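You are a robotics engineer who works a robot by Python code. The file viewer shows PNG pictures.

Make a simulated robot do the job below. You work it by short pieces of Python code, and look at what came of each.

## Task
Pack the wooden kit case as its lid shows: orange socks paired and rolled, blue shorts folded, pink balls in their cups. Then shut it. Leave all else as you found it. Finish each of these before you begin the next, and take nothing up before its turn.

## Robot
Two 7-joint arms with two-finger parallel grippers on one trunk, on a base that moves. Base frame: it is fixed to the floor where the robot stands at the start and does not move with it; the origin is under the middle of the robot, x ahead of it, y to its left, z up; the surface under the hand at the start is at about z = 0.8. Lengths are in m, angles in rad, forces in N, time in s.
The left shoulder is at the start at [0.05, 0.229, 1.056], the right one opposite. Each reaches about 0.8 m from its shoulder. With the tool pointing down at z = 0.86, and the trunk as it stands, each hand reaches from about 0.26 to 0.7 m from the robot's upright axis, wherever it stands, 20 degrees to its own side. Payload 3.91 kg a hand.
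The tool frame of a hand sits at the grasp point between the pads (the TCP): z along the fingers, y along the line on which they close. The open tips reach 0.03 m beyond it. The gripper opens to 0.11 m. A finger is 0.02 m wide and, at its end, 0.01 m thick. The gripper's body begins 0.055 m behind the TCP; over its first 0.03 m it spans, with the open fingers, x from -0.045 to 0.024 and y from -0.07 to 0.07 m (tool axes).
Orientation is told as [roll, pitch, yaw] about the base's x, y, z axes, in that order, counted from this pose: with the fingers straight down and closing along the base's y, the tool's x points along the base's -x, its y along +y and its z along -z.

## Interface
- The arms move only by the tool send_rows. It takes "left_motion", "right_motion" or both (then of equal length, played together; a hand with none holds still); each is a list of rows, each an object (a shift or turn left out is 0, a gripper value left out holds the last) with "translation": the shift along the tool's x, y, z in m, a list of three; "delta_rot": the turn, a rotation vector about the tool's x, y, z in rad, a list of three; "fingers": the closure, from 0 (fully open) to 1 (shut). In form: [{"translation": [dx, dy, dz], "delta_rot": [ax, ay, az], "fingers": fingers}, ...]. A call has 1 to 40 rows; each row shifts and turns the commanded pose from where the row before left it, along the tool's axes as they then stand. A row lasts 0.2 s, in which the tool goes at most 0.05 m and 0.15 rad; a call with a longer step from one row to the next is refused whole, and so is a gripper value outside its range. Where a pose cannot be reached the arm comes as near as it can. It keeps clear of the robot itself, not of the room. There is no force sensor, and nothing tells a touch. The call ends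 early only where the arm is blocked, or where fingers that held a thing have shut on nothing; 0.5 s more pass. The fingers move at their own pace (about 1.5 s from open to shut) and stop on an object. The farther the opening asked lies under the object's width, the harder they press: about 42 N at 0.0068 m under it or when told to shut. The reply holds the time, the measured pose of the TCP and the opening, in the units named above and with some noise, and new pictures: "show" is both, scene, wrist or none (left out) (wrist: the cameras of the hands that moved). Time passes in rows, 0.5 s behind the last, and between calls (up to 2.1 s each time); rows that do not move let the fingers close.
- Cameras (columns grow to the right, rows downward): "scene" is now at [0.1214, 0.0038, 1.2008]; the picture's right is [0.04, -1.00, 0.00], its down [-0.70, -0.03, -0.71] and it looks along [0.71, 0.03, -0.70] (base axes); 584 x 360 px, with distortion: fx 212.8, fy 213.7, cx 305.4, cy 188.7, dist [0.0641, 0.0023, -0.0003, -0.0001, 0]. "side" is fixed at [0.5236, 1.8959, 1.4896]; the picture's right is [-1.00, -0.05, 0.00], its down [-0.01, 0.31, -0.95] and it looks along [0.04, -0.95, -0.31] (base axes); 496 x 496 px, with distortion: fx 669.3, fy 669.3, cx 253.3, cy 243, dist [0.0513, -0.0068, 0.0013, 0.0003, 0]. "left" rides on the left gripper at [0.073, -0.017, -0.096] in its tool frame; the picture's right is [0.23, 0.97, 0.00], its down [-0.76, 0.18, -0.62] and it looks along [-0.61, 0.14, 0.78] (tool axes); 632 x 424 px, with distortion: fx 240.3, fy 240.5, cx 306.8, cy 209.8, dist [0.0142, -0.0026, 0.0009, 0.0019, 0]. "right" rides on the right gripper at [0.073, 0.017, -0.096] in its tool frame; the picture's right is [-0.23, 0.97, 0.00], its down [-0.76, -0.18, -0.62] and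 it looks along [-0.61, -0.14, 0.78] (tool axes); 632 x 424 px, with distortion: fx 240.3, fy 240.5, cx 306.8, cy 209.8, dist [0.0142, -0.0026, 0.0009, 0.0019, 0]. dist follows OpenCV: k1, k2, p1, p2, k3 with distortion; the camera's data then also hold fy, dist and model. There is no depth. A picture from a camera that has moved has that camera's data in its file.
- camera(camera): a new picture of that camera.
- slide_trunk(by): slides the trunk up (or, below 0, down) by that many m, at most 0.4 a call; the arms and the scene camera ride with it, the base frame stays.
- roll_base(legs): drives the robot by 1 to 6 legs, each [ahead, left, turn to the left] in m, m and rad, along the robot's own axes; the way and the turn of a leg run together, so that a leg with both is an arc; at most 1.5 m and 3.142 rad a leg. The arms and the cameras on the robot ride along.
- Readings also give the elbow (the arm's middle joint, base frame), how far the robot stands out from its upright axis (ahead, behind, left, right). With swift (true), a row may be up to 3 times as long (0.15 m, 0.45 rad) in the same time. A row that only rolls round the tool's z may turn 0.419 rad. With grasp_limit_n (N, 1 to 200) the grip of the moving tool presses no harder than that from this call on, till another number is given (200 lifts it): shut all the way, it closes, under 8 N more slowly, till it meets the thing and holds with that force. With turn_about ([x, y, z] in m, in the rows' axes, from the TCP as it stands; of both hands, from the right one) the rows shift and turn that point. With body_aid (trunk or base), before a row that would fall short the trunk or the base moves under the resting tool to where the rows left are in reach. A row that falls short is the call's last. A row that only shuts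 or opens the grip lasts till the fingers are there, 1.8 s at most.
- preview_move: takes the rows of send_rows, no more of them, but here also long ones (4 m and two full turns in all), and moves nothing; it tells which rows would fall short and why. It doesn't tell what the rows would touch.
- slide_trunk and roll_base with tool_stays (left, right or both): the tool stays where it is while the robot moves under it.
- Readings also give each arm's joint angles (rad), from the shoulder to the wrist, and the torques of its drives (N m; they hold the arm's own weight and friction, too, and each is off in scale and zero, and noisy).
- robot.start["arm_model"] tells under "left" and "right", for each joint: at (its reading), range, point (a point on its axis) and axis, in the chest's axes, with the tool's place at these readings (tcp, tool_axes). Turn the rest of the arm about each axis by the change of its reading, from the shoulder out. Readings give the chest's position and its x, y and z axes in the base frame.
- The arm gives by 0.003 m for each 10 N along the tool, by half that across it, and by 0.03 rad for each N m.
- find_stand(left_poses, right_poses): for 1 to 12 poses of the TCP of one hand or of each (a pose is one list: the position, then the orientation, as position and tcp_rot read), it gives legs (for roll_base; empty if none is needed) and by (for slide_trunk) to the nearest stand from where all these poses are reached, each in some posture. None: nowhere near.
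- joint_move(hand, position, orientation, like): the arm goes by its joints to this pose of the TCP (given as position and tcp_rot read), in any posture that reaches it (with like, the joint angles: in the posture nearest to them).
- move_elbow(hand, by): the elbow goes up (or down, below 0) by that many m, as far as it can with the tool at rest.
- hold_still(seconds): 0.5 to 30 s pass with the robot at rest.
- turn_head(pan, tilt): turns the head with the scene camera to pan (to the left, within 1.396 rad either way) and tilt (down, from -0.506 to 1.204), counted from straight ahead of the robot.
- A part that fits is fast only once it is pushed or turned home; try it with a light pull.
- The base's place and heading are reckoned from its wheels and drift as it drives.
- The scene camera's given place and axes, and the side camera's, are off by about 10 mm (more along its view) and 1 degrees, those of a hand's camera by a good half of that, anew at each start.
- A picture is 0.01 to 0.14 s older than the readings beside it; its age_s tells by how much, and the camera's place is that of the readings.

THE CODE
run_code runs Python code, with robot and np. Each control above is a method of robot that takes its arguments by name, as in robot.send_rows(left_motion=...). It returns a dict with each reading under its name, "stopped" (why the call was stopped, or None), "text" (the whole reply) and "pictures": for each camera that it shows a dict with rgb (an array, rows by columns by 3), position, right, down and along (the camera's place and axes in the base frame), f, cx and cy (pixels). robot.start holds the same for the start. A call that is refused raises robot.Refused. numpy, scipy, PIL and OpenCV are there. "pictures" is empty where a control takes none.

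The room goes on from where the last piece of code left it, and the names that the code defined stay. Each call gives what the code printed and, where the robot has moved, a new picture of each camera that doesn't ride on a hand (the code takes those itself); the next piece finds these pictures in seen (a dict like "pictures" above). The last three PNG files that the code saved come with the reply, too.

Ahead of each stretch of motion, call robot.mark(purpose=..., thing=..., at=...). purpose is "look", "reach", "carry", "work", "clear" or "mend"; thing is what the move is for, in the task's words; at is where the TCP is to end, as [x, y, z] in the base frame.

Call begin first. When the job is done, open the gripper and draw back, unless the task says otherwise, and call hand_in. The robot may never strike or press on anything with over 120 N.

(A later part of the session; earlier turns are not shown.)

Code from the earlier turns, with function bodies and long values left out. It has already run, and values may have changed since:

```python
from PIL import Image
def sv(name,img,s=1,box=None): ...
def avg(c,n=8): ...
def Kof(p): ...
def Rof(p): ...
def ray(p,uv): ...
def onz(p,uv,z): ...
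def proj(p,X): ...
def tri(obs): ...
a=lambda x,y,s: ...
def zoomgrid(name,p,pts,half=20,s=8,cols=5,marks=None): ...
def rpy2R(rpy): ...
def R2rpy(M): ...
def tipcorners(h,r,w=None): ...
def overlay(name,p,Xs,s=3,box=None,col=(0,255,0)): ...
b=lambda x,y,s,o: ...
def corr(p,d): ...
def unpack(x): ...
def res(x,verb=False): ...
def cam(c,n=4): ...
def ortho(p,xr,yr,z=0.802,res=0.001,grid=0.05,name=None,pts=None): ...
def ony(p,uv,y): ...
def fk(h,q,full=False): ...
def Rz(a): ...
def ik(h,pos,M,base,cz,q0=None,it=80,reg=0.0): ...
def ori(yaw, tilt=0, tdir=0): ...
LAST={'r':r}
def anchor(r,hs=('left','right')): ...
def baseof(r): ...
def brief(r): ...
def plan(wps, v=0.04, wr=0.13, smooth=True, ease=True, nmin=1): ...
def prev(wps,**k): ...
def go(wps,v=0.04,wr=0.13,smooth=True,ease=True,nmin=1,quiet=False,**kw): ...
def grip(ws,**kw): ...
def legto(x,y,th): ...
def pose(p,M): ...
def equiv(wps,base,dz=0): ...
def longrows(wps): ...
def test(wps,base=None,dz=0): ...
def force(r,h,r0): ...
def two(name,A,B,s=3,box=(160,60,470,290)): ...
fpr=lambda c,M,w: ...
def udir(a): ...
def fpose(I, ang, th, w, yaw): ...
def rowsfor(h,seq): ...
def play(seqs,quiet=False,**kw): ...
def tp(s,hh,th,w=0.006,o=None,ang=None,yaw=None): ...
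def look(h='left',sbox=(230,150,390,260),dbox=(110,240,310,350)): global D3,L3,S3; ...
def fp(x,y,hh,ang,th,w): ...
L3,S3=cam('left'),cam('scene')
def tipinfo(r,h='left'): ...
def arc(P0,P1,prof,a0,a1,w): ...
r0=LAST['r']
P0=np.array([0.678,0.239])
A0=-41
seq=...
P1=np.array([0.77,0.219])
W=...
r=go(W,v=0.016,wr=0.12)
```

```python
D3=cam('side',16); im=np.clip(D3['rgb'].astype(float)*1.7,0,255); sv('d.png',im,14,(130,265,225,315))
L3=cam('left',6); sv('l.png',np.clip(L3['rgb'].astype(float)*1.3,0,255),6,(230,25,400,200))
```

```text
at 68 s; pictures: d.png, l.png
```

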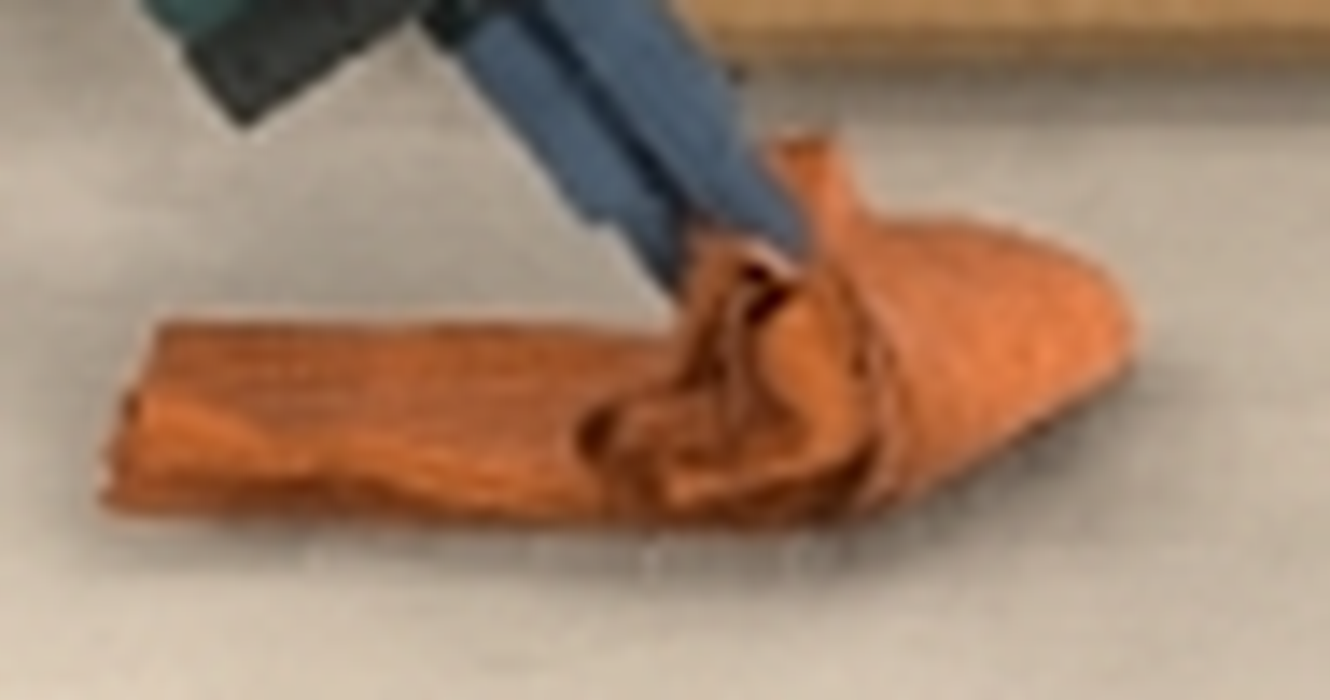

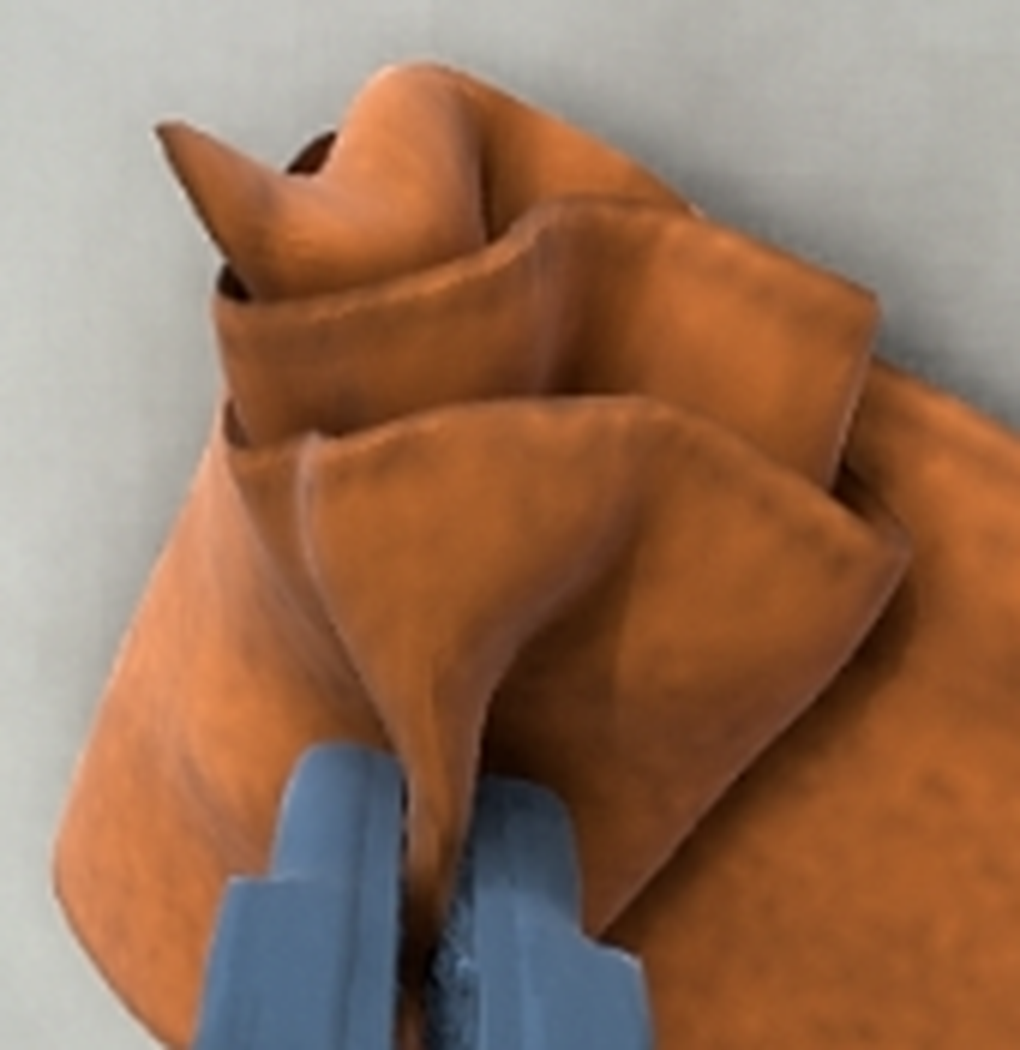

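```python
W={'left':[fp(0.785,0.215,0.037,2,-35,0.008),fp(0.803,0.213,0.029,2,-35,0.008)]}
test(W); r=go(W,v=0.01,wr=0.12); tipinfo(r)
def side_zoom(box=(125,262,225,315),s=12):
    D3=cam('side',10); sv('d.png',np.clip(D3['rgb'].astype(float)*1.7,0,255),s,box)
look(sbox=(170,130,330,260)); side_zoom()
```

```text
None 0 every row is in reach
t 69.8 stopped None base [ 0.277  0.07  -0.002] chest [0.279 0.068 1.056]
 left: [0.8172 0.2131 0.8539] rpy [-0.607 -0.002 -1.539] w 0.005 q [ 1.56  0.07 -1.88  0.44  2.09 -1.99 -1.16] tq [18.2  0.4  2.8 -2.   0.2 -0.4  0.1] el [0.64 0.3  1.05] dev [ 0.3 -0.4 -0.5]
 right: [ 0.6702 -0.2288  0.9798] rpy [ 0.    -0.004  0.227] w 0.0343 q [ 1.76  1.16 -1.41  2.   -1.36  1.84 -2.5 ] tq [ 4.7 -0.8  3.9 -1.5 -0.1  0.2 -0. ] el [ 0.47 -0.44  1.08] dev [ 0.3 -0.3  0.1]
tips y-,y+ (inner corners) [0.798  0.2124 0.0322] [0.8022 0.2126 0.0293]
at 70 s; pictures: scene, side, l.png, sd.png, d.png
```

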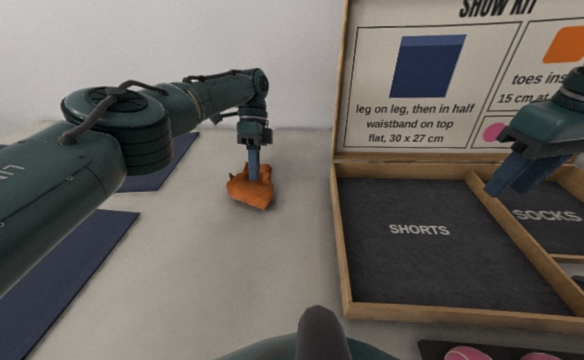

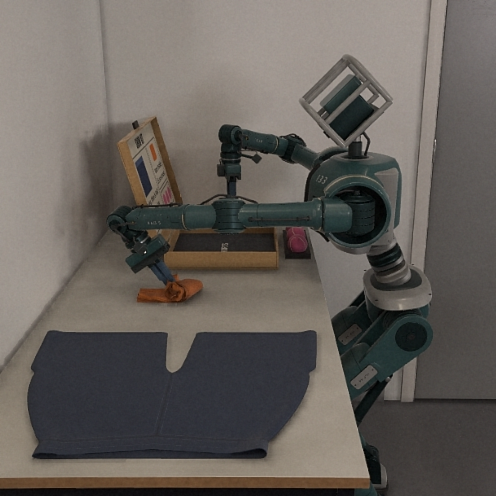

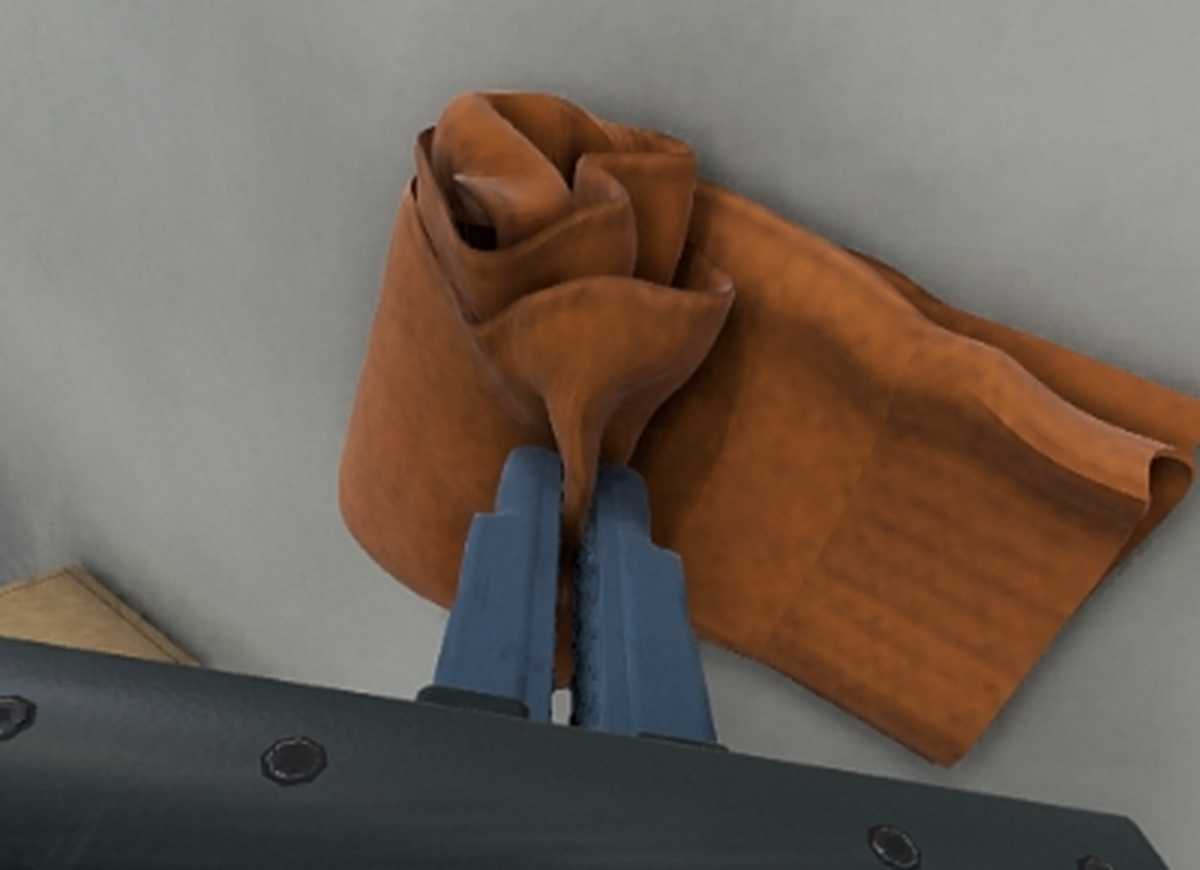

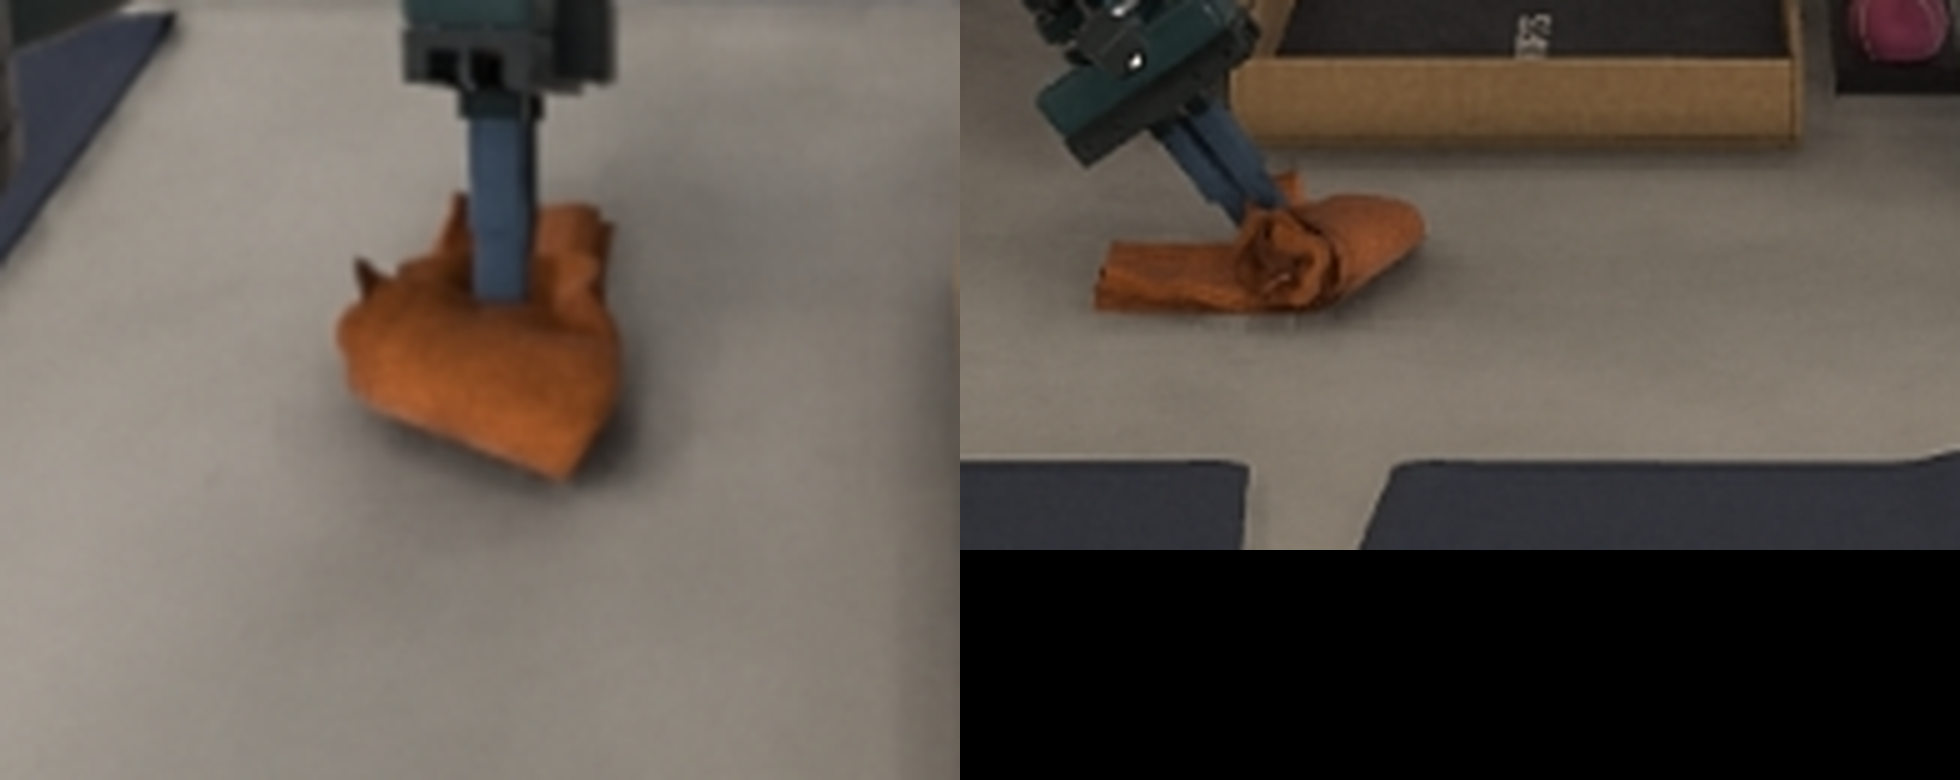

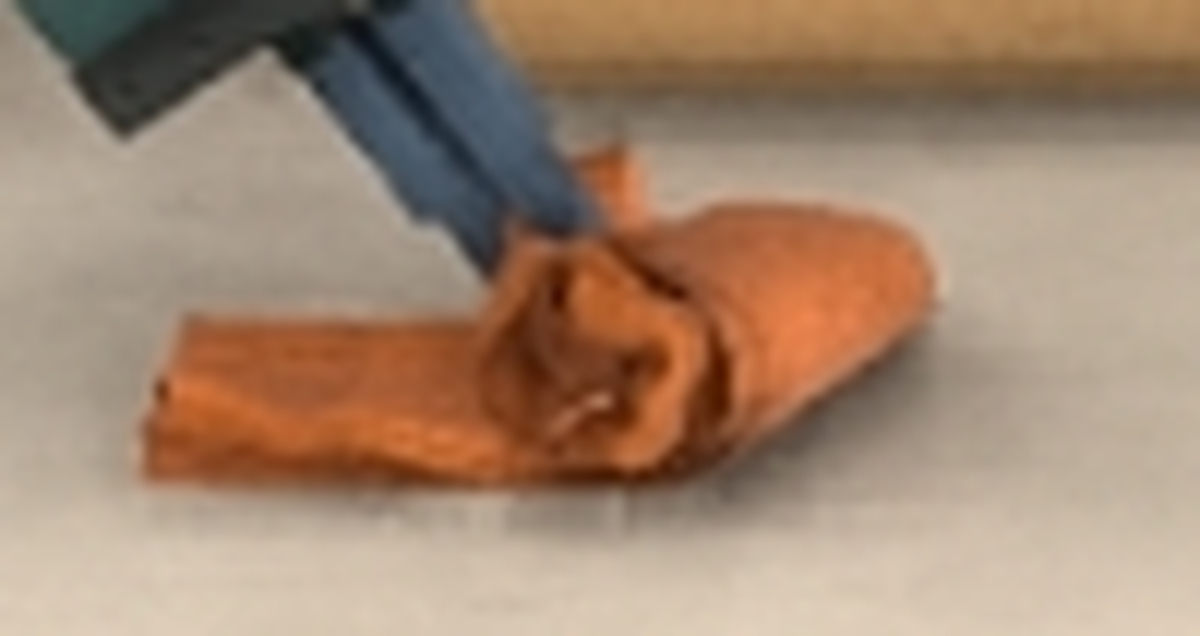

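```python
seq=[(*fp(0.803+dx,0.213,0.028,2,th,w),w) for w,dx,th in ((0.016,0.001,-34),(0.026,0.003,-33),(0.03,0.006,-31))]
r=play({'left':seq},quiet=True)
W={'left':[(*fp(0.822,0.213,0.058,2,-25,0.03),0.03),(*fp(0.815,0.215,0.088,-3,-6,0.045),0.07),(*fp(0.80,0.217,0.085,-10,10,0.07),0.07)]}
test(W); r=go(W,v=0.03)
look(sbox=(170,130,330,260))
ims=[ortho(p,(0.66,0.92),(0.12,0.34),z=0.82,res=0.0003,grid=0.01) for p in (L3,S3)]
Image.fromarray(np.hstack(ims)).save('o.png')
```

```text
None 0 every row is in reach
t 73.5 stopped None base [ 0.277  0.07  -0.002] chest [0.279 0.068 1.056]
 left: [0.7612 0.2235 0.907 ] rpy [ 0.176 -0.002 -1.742] w 0.0703 q [ 1.93  0.68 -1.92  1.81  1.68 -1.29 -0.65] tq [12.8 -1.6  6.2 -2.3  0.   0.1 -0. ] el [0.57 0.48 1.14] dev [ 0.3 -0.4  0. ]
 right: [ 0.6701 -0.2288  0.9798] rpy [ 0.    -0.004  0.227] w 0.0343 q [ 1.76  1.16 -1.41  2.   -1.36  1.84 -2.5 ] tq [ 5.1 -0.9  4.  -1.4 -0.1  0.2 -0. ] el [ 0.47 -0.44  1.09] dev [ 0.2 -0.3  0.1]
at 74 s; pictures: scene, side, l.png, sd.png, o.png
```

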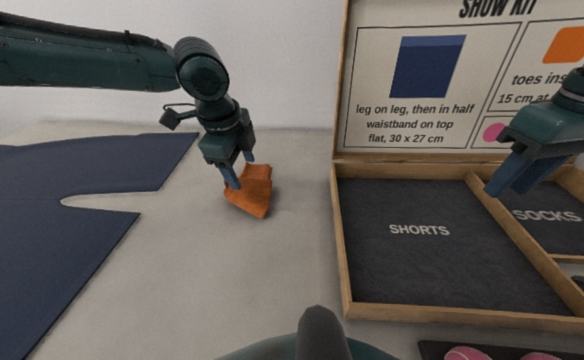

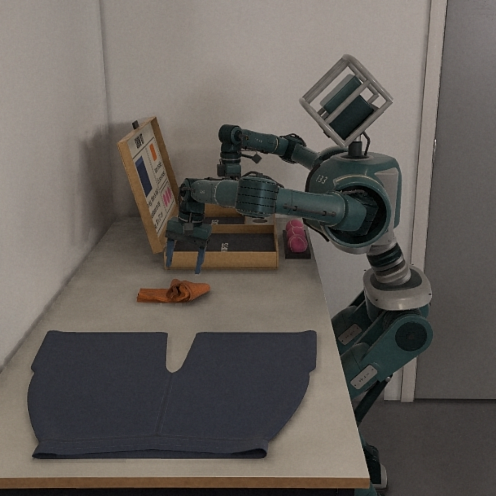

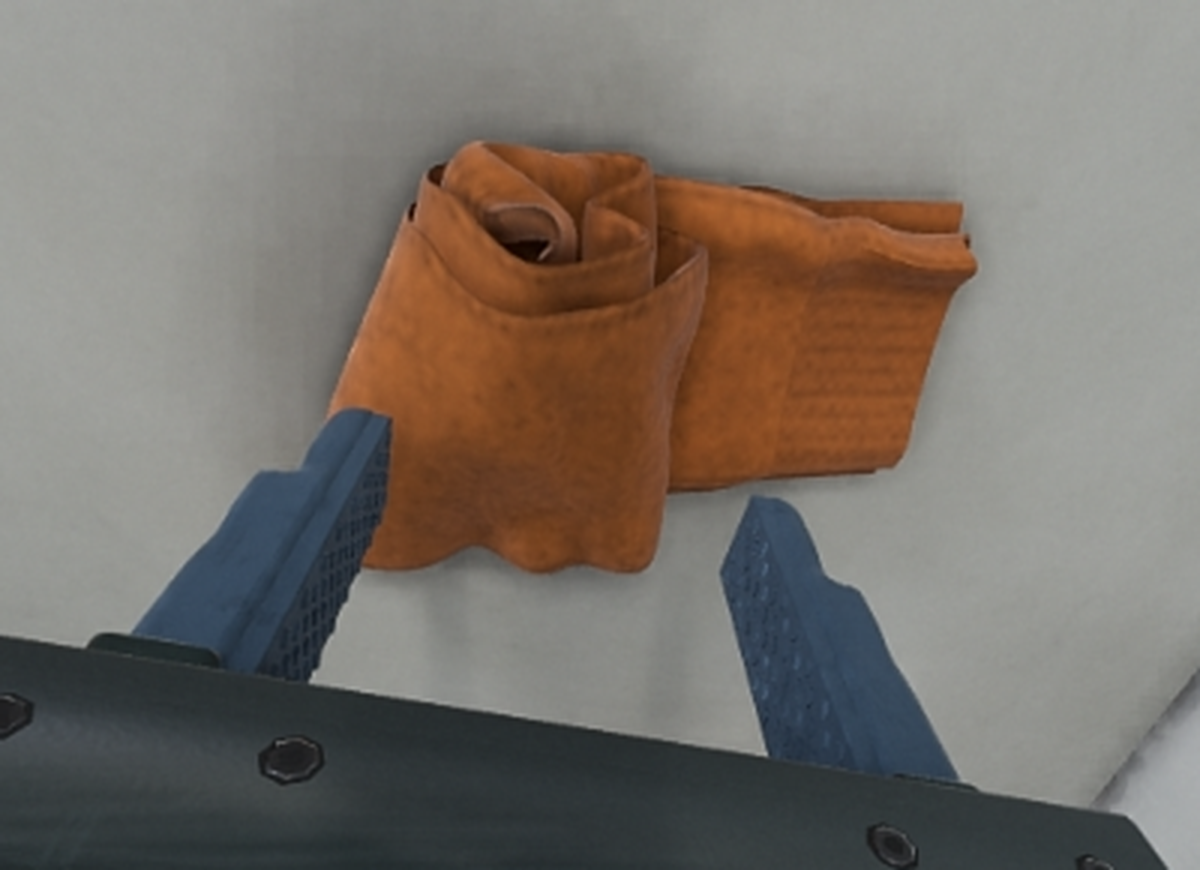

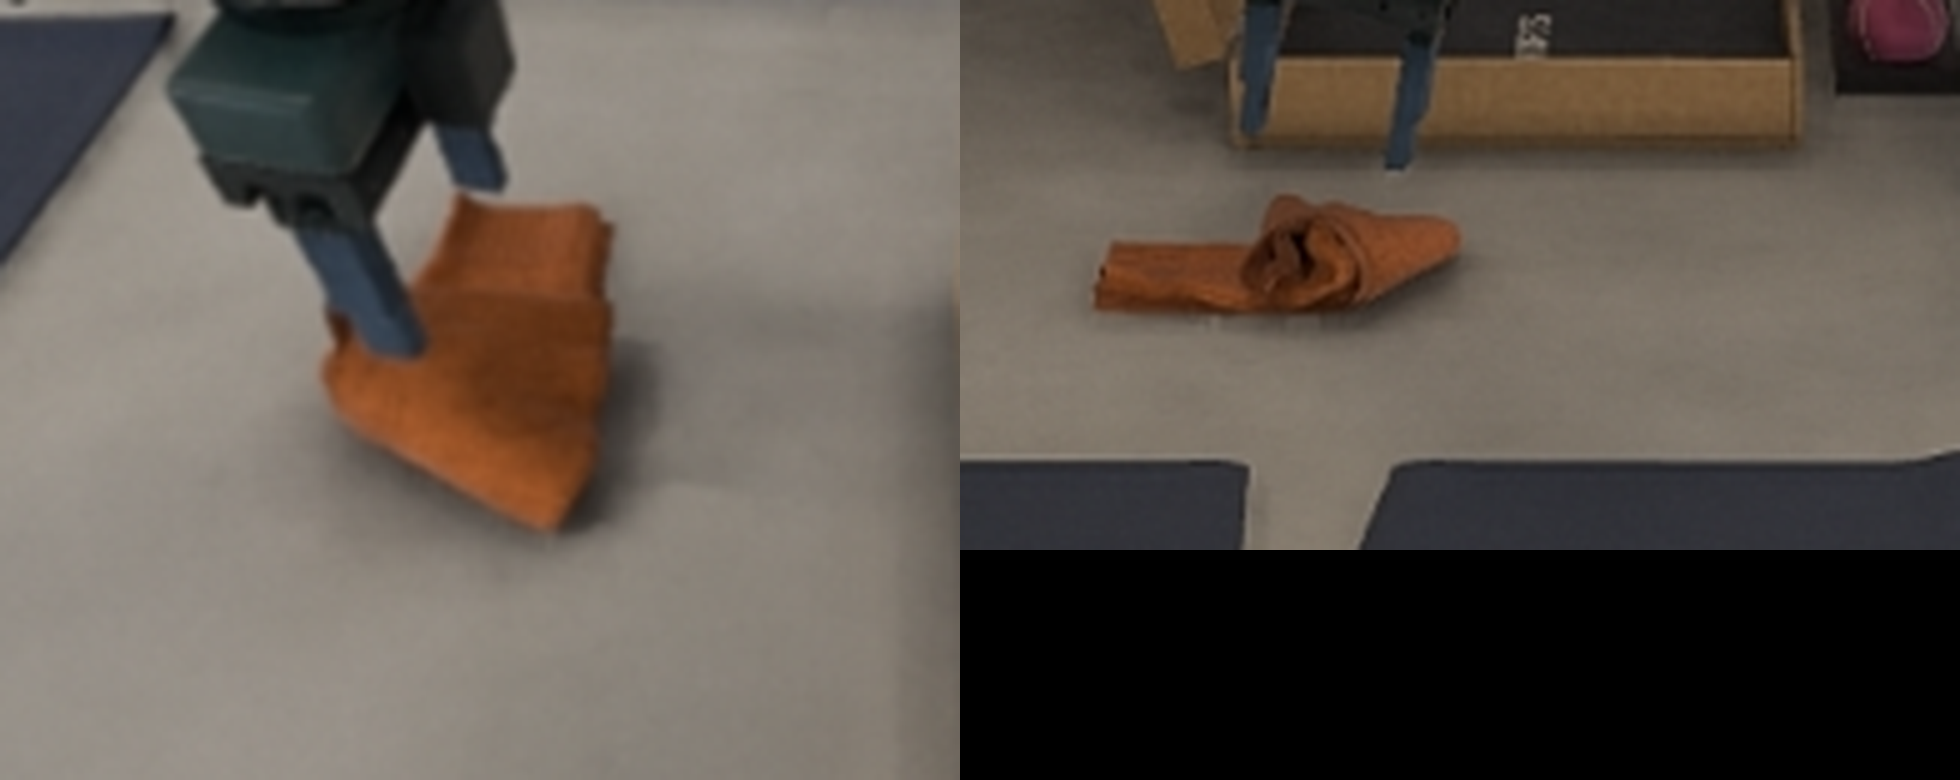

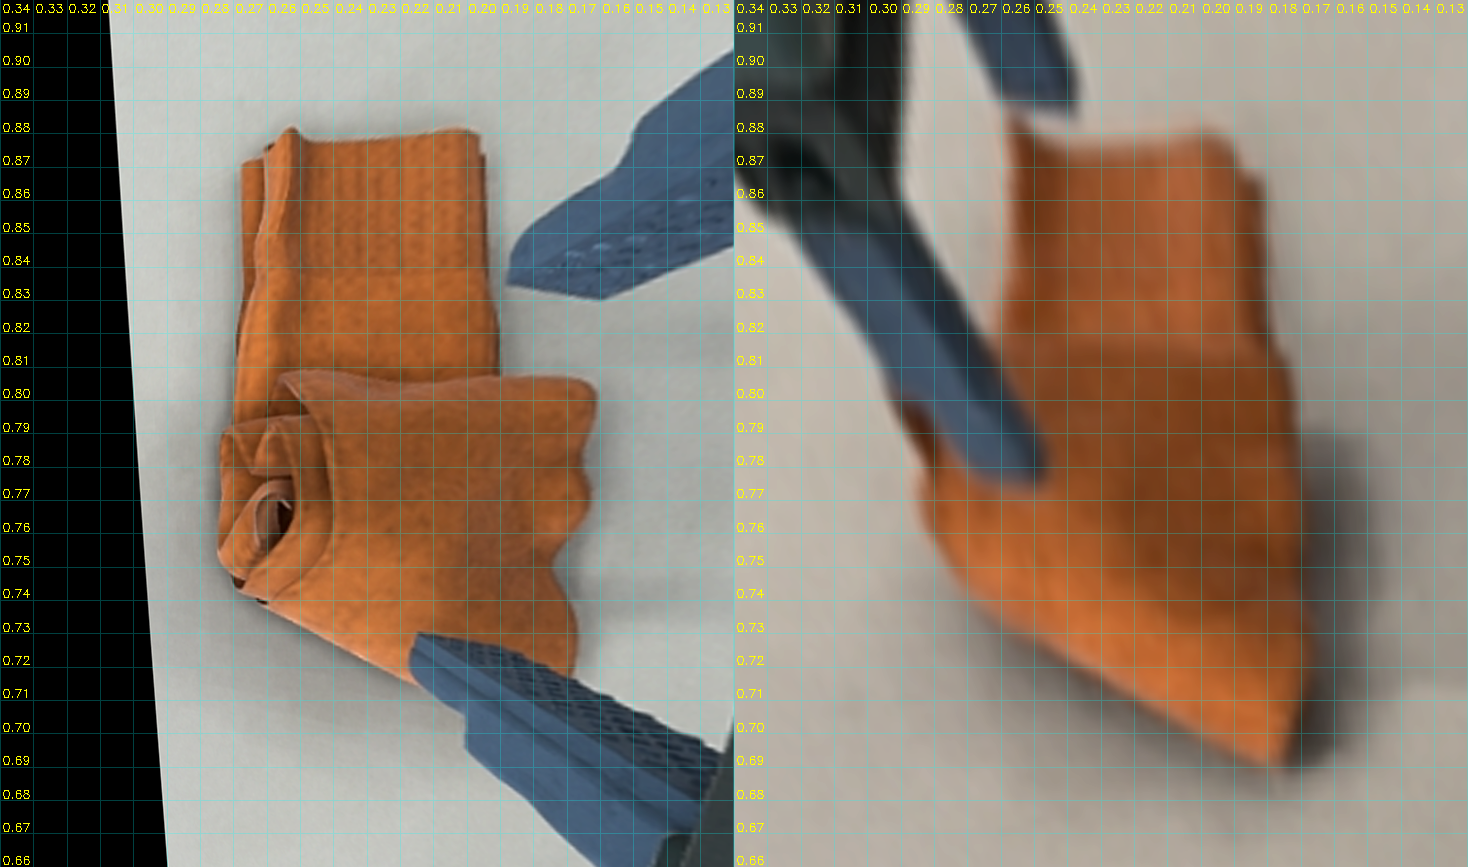

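```python
r0=LAST['r']
robot.mark(purpose="work",thing="orange socks: last turn over the cuffs",at=[0.79,0.22,0.86])
P0=np.array([0.770,0.217]); A0=-12
r=go({'left':[(*fp(*P0,0.055,A0,12,0.07),0.07),(*fp(*P0,0.013,A0,13,0.07),0.07)]},v=0.014); print(force(r,'left',r0)); tipinfo(r)
look(sbox=(170,130,330,260))
```

```text
t 75.5 stopped None base [ 0.277  0.07  -0.002] chest [0.278 0.068 1.057]
 left: [0.7304 0.2248 0.8382] rpy [ 0.225  0.002 -1.786] w 0.0703 q [ 1.84  0.73 -2.01  1.98  1.45 -1.14 -0.52] tq [ 8.1 -2.1  3.4 -1.   0.1  0.4  0. ] el [0.56 0.49 1.11] dev [ 0.4 -0.7  5.3]
 right: [ 0.6695 -0.2287  0.9804] rpy [ 0.    -0.004  0.227] w 0.0343 q [ 1.76  1.16 -1.41  2.   -1.36  1.84 -2.5 ] tq [ 4.3 -0.2  3.3 -0.8 -0.1  0.1 -0. ] el [ 0.47 -0.44  1.09] dev [-0.4 -0.2  0.7]
[ 0.6294  2.0137 10.6483]
tips y-,y+ (inner corners) [0.7035 0.2308 0.0026] [0.7704 0.2161 0.0183]
at 76 s; pictures: scene, side, l.png, sd.png
```

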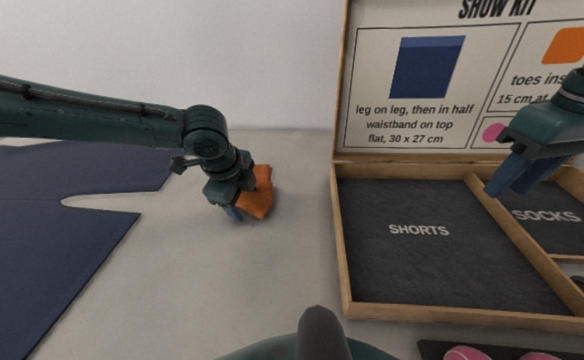

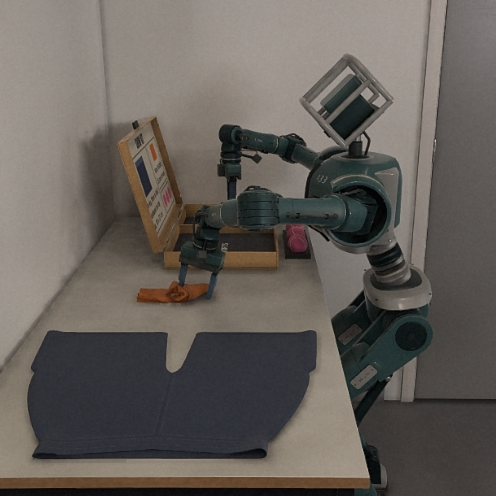

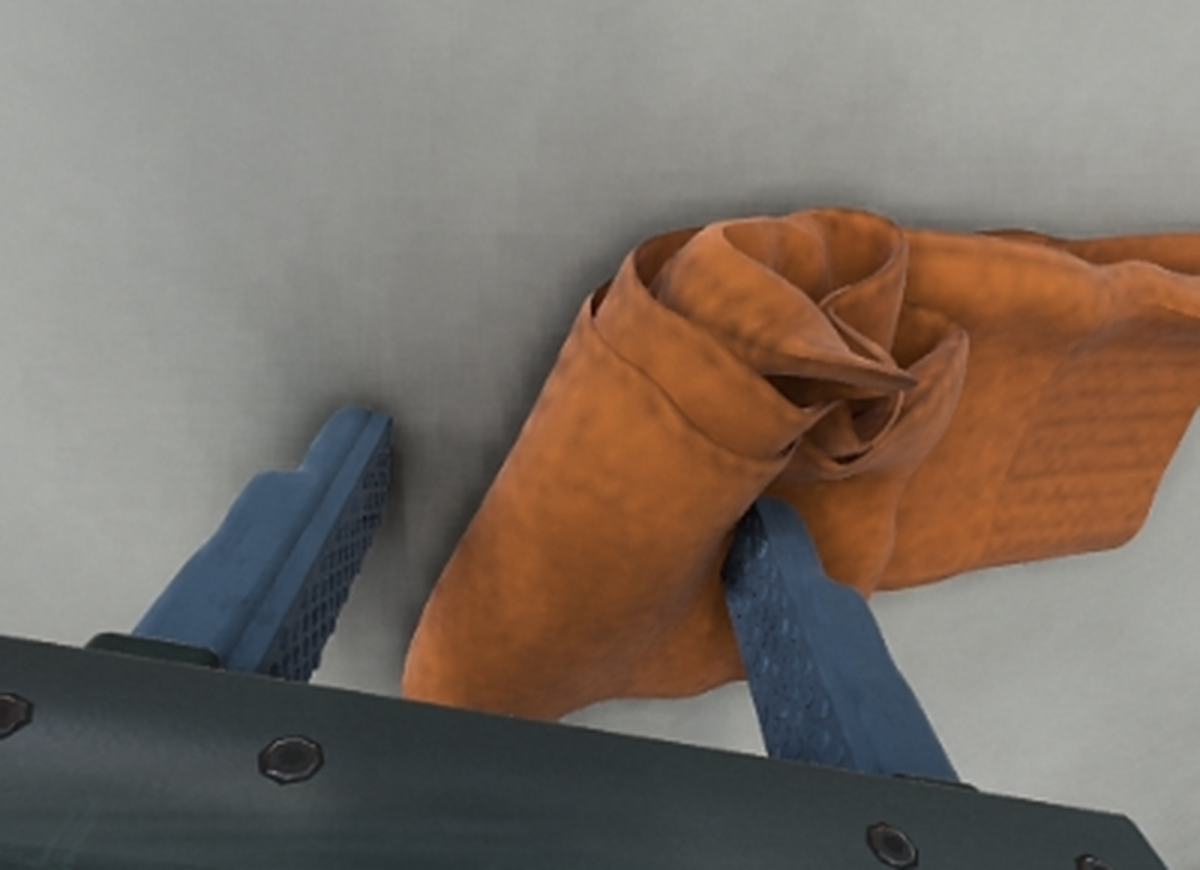

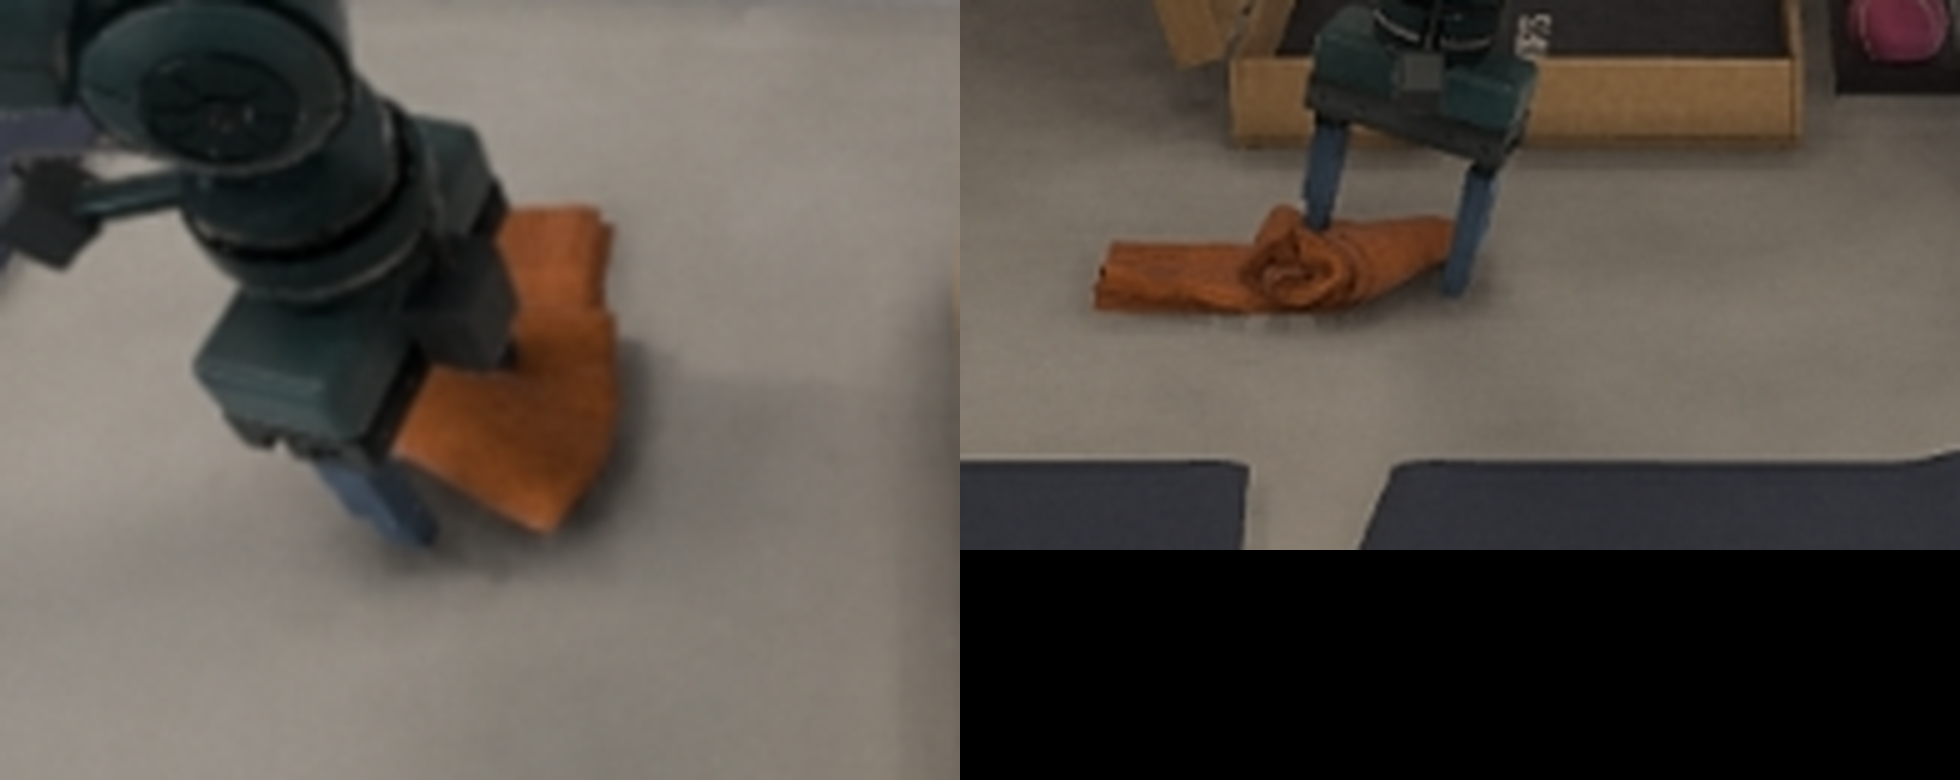

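```python
ua=udir(A0)[:2]
seq=[(*fp(*(P0-ua*d),0.013,A0,th,w),wc) for w,th,wc,d in [(0.06,14,0.068,0.004),(0.05,16.5,0.058,0.008),(0.04,20,0.048,0.012),(0.03,25,0.038,0.016),(0.022,31,0.028,0.02),(0.016,35,0.0,0.022),(0.014,36,0.0,0.023),(0.014,36,0.0,0.023)]]
r=play({'left':seq}); tipinfo(r)
look(sbox=(170,130,330,260))
```

```text
t 77.6 stopped None base [ 0.277  0.07  -0.002] chest [0.279 0.068 1.057]
 left: [0.7252 0.2259 0.8327] rpy [ 0.632 -0.002 -1.78 ] w 0.0113 q [ 1.77  0.86 -2.07  2.25  0.78 -1.05 -0.11] tq [ 9.6 -0.2  4.1 -0.3 -0.2  0.   0. ] el [0.54 0.52 1.09] dev [ 0.5 -0.7  1. ]
 right: [ 0.67   -0.2288  0.9801] rpy [ 0.    -0.004  0.227] w 0.0343 q [ 1.76  1.16 -1.41  2.   -1.36  1.84 -2.5 ] tq [ 4.6 -0.9  3.9 -1.5 -0.1  0.2 -0. ] el [ 0.47 -0.44  1.09] dev [ 0.1 -0.3  0.4]
tips y-,y+ (inner corners) [0.7381 0.2231 0.0067] [0.747  0.2212 0.0133]
at 78 s; pictures: scene, side, l.png, sd.png
```

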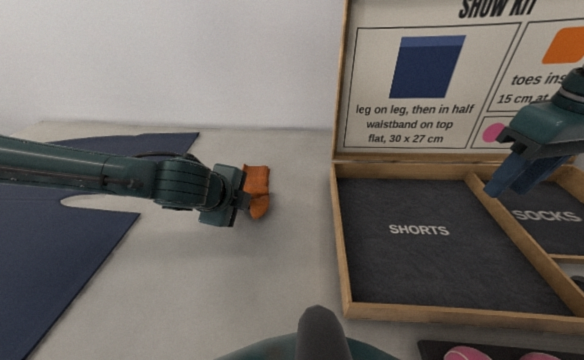

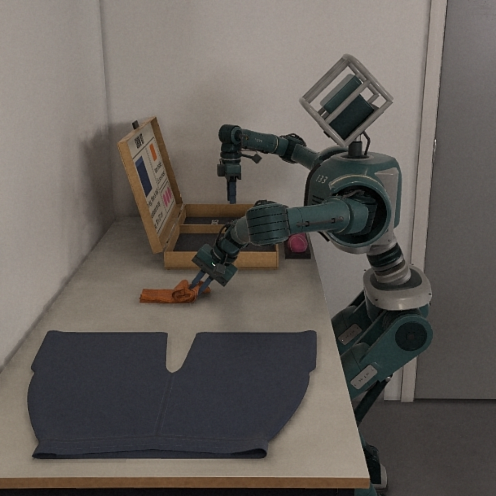

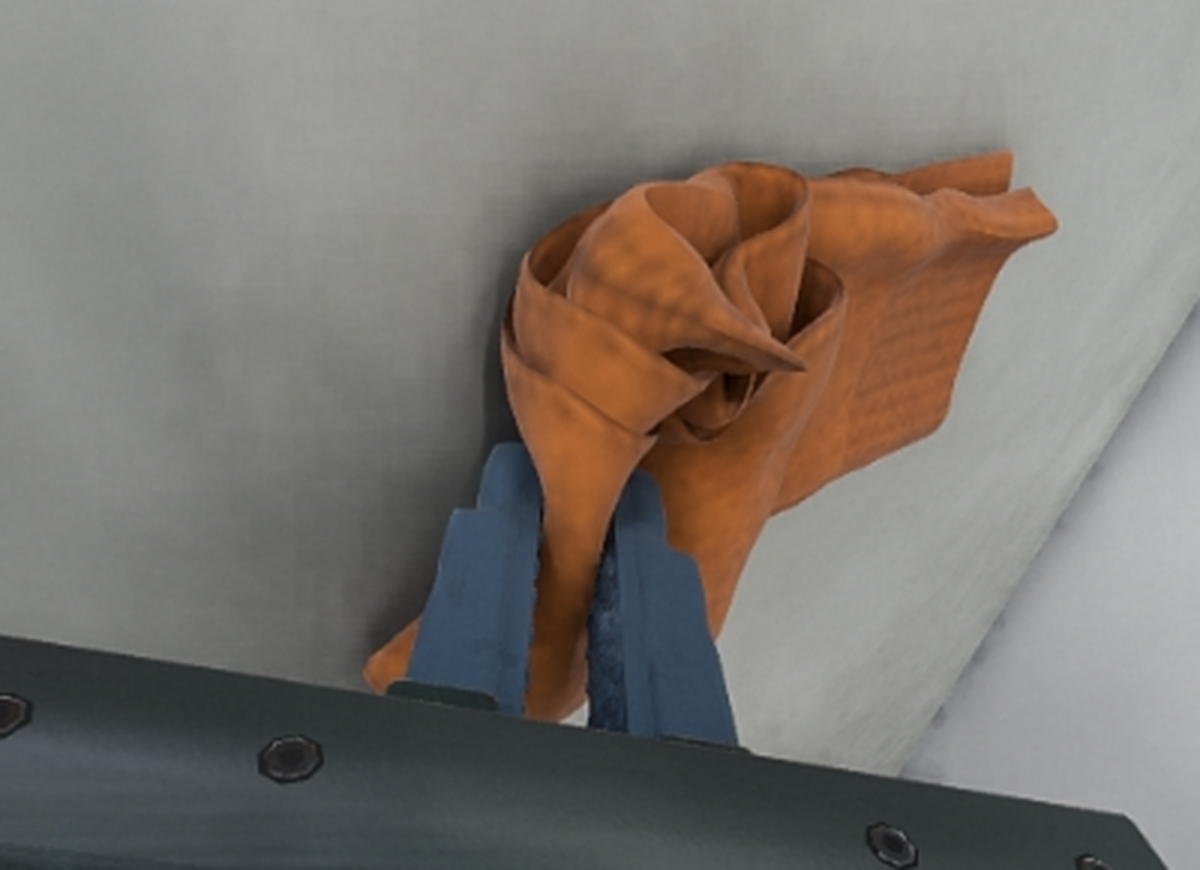

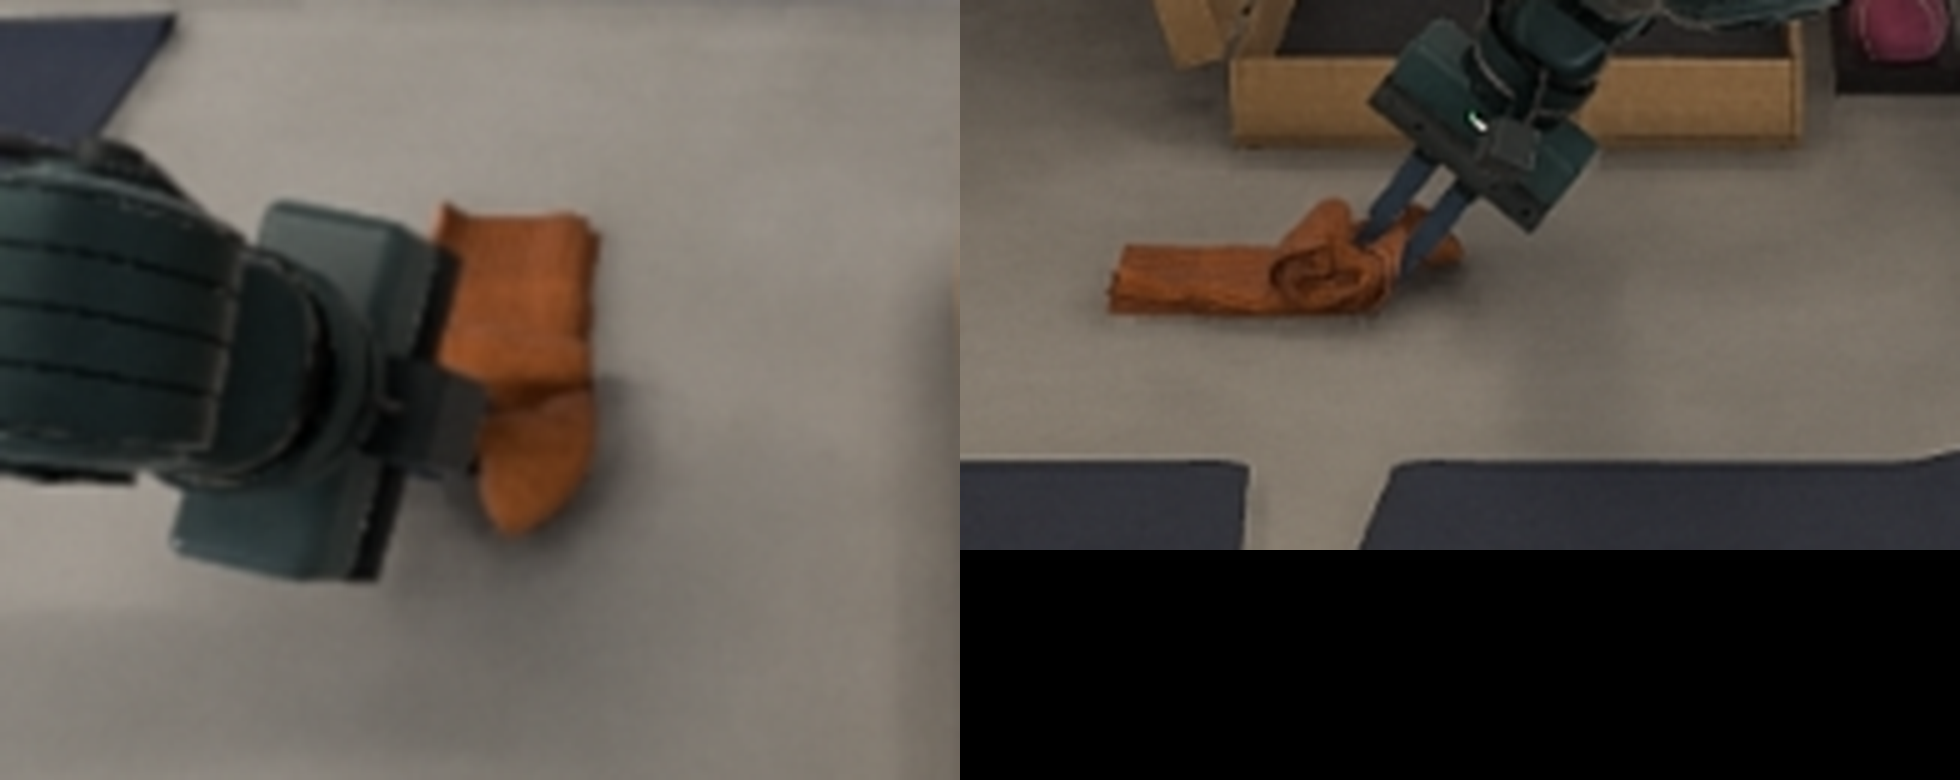

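```python
W={'left':[fp(0.718,0.223,0.018,-10,32,0.012),fp(0.692,0.223,0.028,-8,24,0.012),fp(0.70,0.222,0.046,-5,8,0.012),fp(0.728,0.22,0.051,-2,-12,0.012),fp(0.758,0.219,0.042,2,-28,0.012),fp(0.778,0.219,0.029,4,-40,0.012)]}
test(W); r=go(W,v=0.016,wr=0.12); tipinfo(r)
look(sbox=(170,130,330,260)); side_zoom((135,262,235,315))
```

```text
None 0 every row is in reach
t 81.1 stopped None base [ 0.277  0.07  -0.002] chest [0.279 0.068 1.055]
 left: [0.7937 0.2191 0.8539] rpy [-0.698 -0.003 -1.501] w 0.0108 q [ 1.57  0.16 -1.9   0.61  2.18 -2.   -1.04] tq [18.   0.5  3.3 -1.4  0.3 -0.6  0.1] el [0.64 0.33 1.05] dev [ 1.  -0.9 -0.4]
 right: [ 0.6699 -0.2291  0.9798] rpy [ 0.    -0.004  0.227] w 0.0343 q [ 1.76  1.16 -1.41  2.   -1.36  1.84 -2.5 ] tq [ 4.8 -0.7  4.1 -1.8 -0.1  0.1 -0. ] el [ 0.47 -0.44  1.08] dev [ 0.  -0.6  0.1]
tips y-,y+ (inner corners) [0.7703 0.2174 0.0359] [0.7786 0.218  0.0289]
at 82 s; pictures: scene, side, l.png, sd.png, d.png
```

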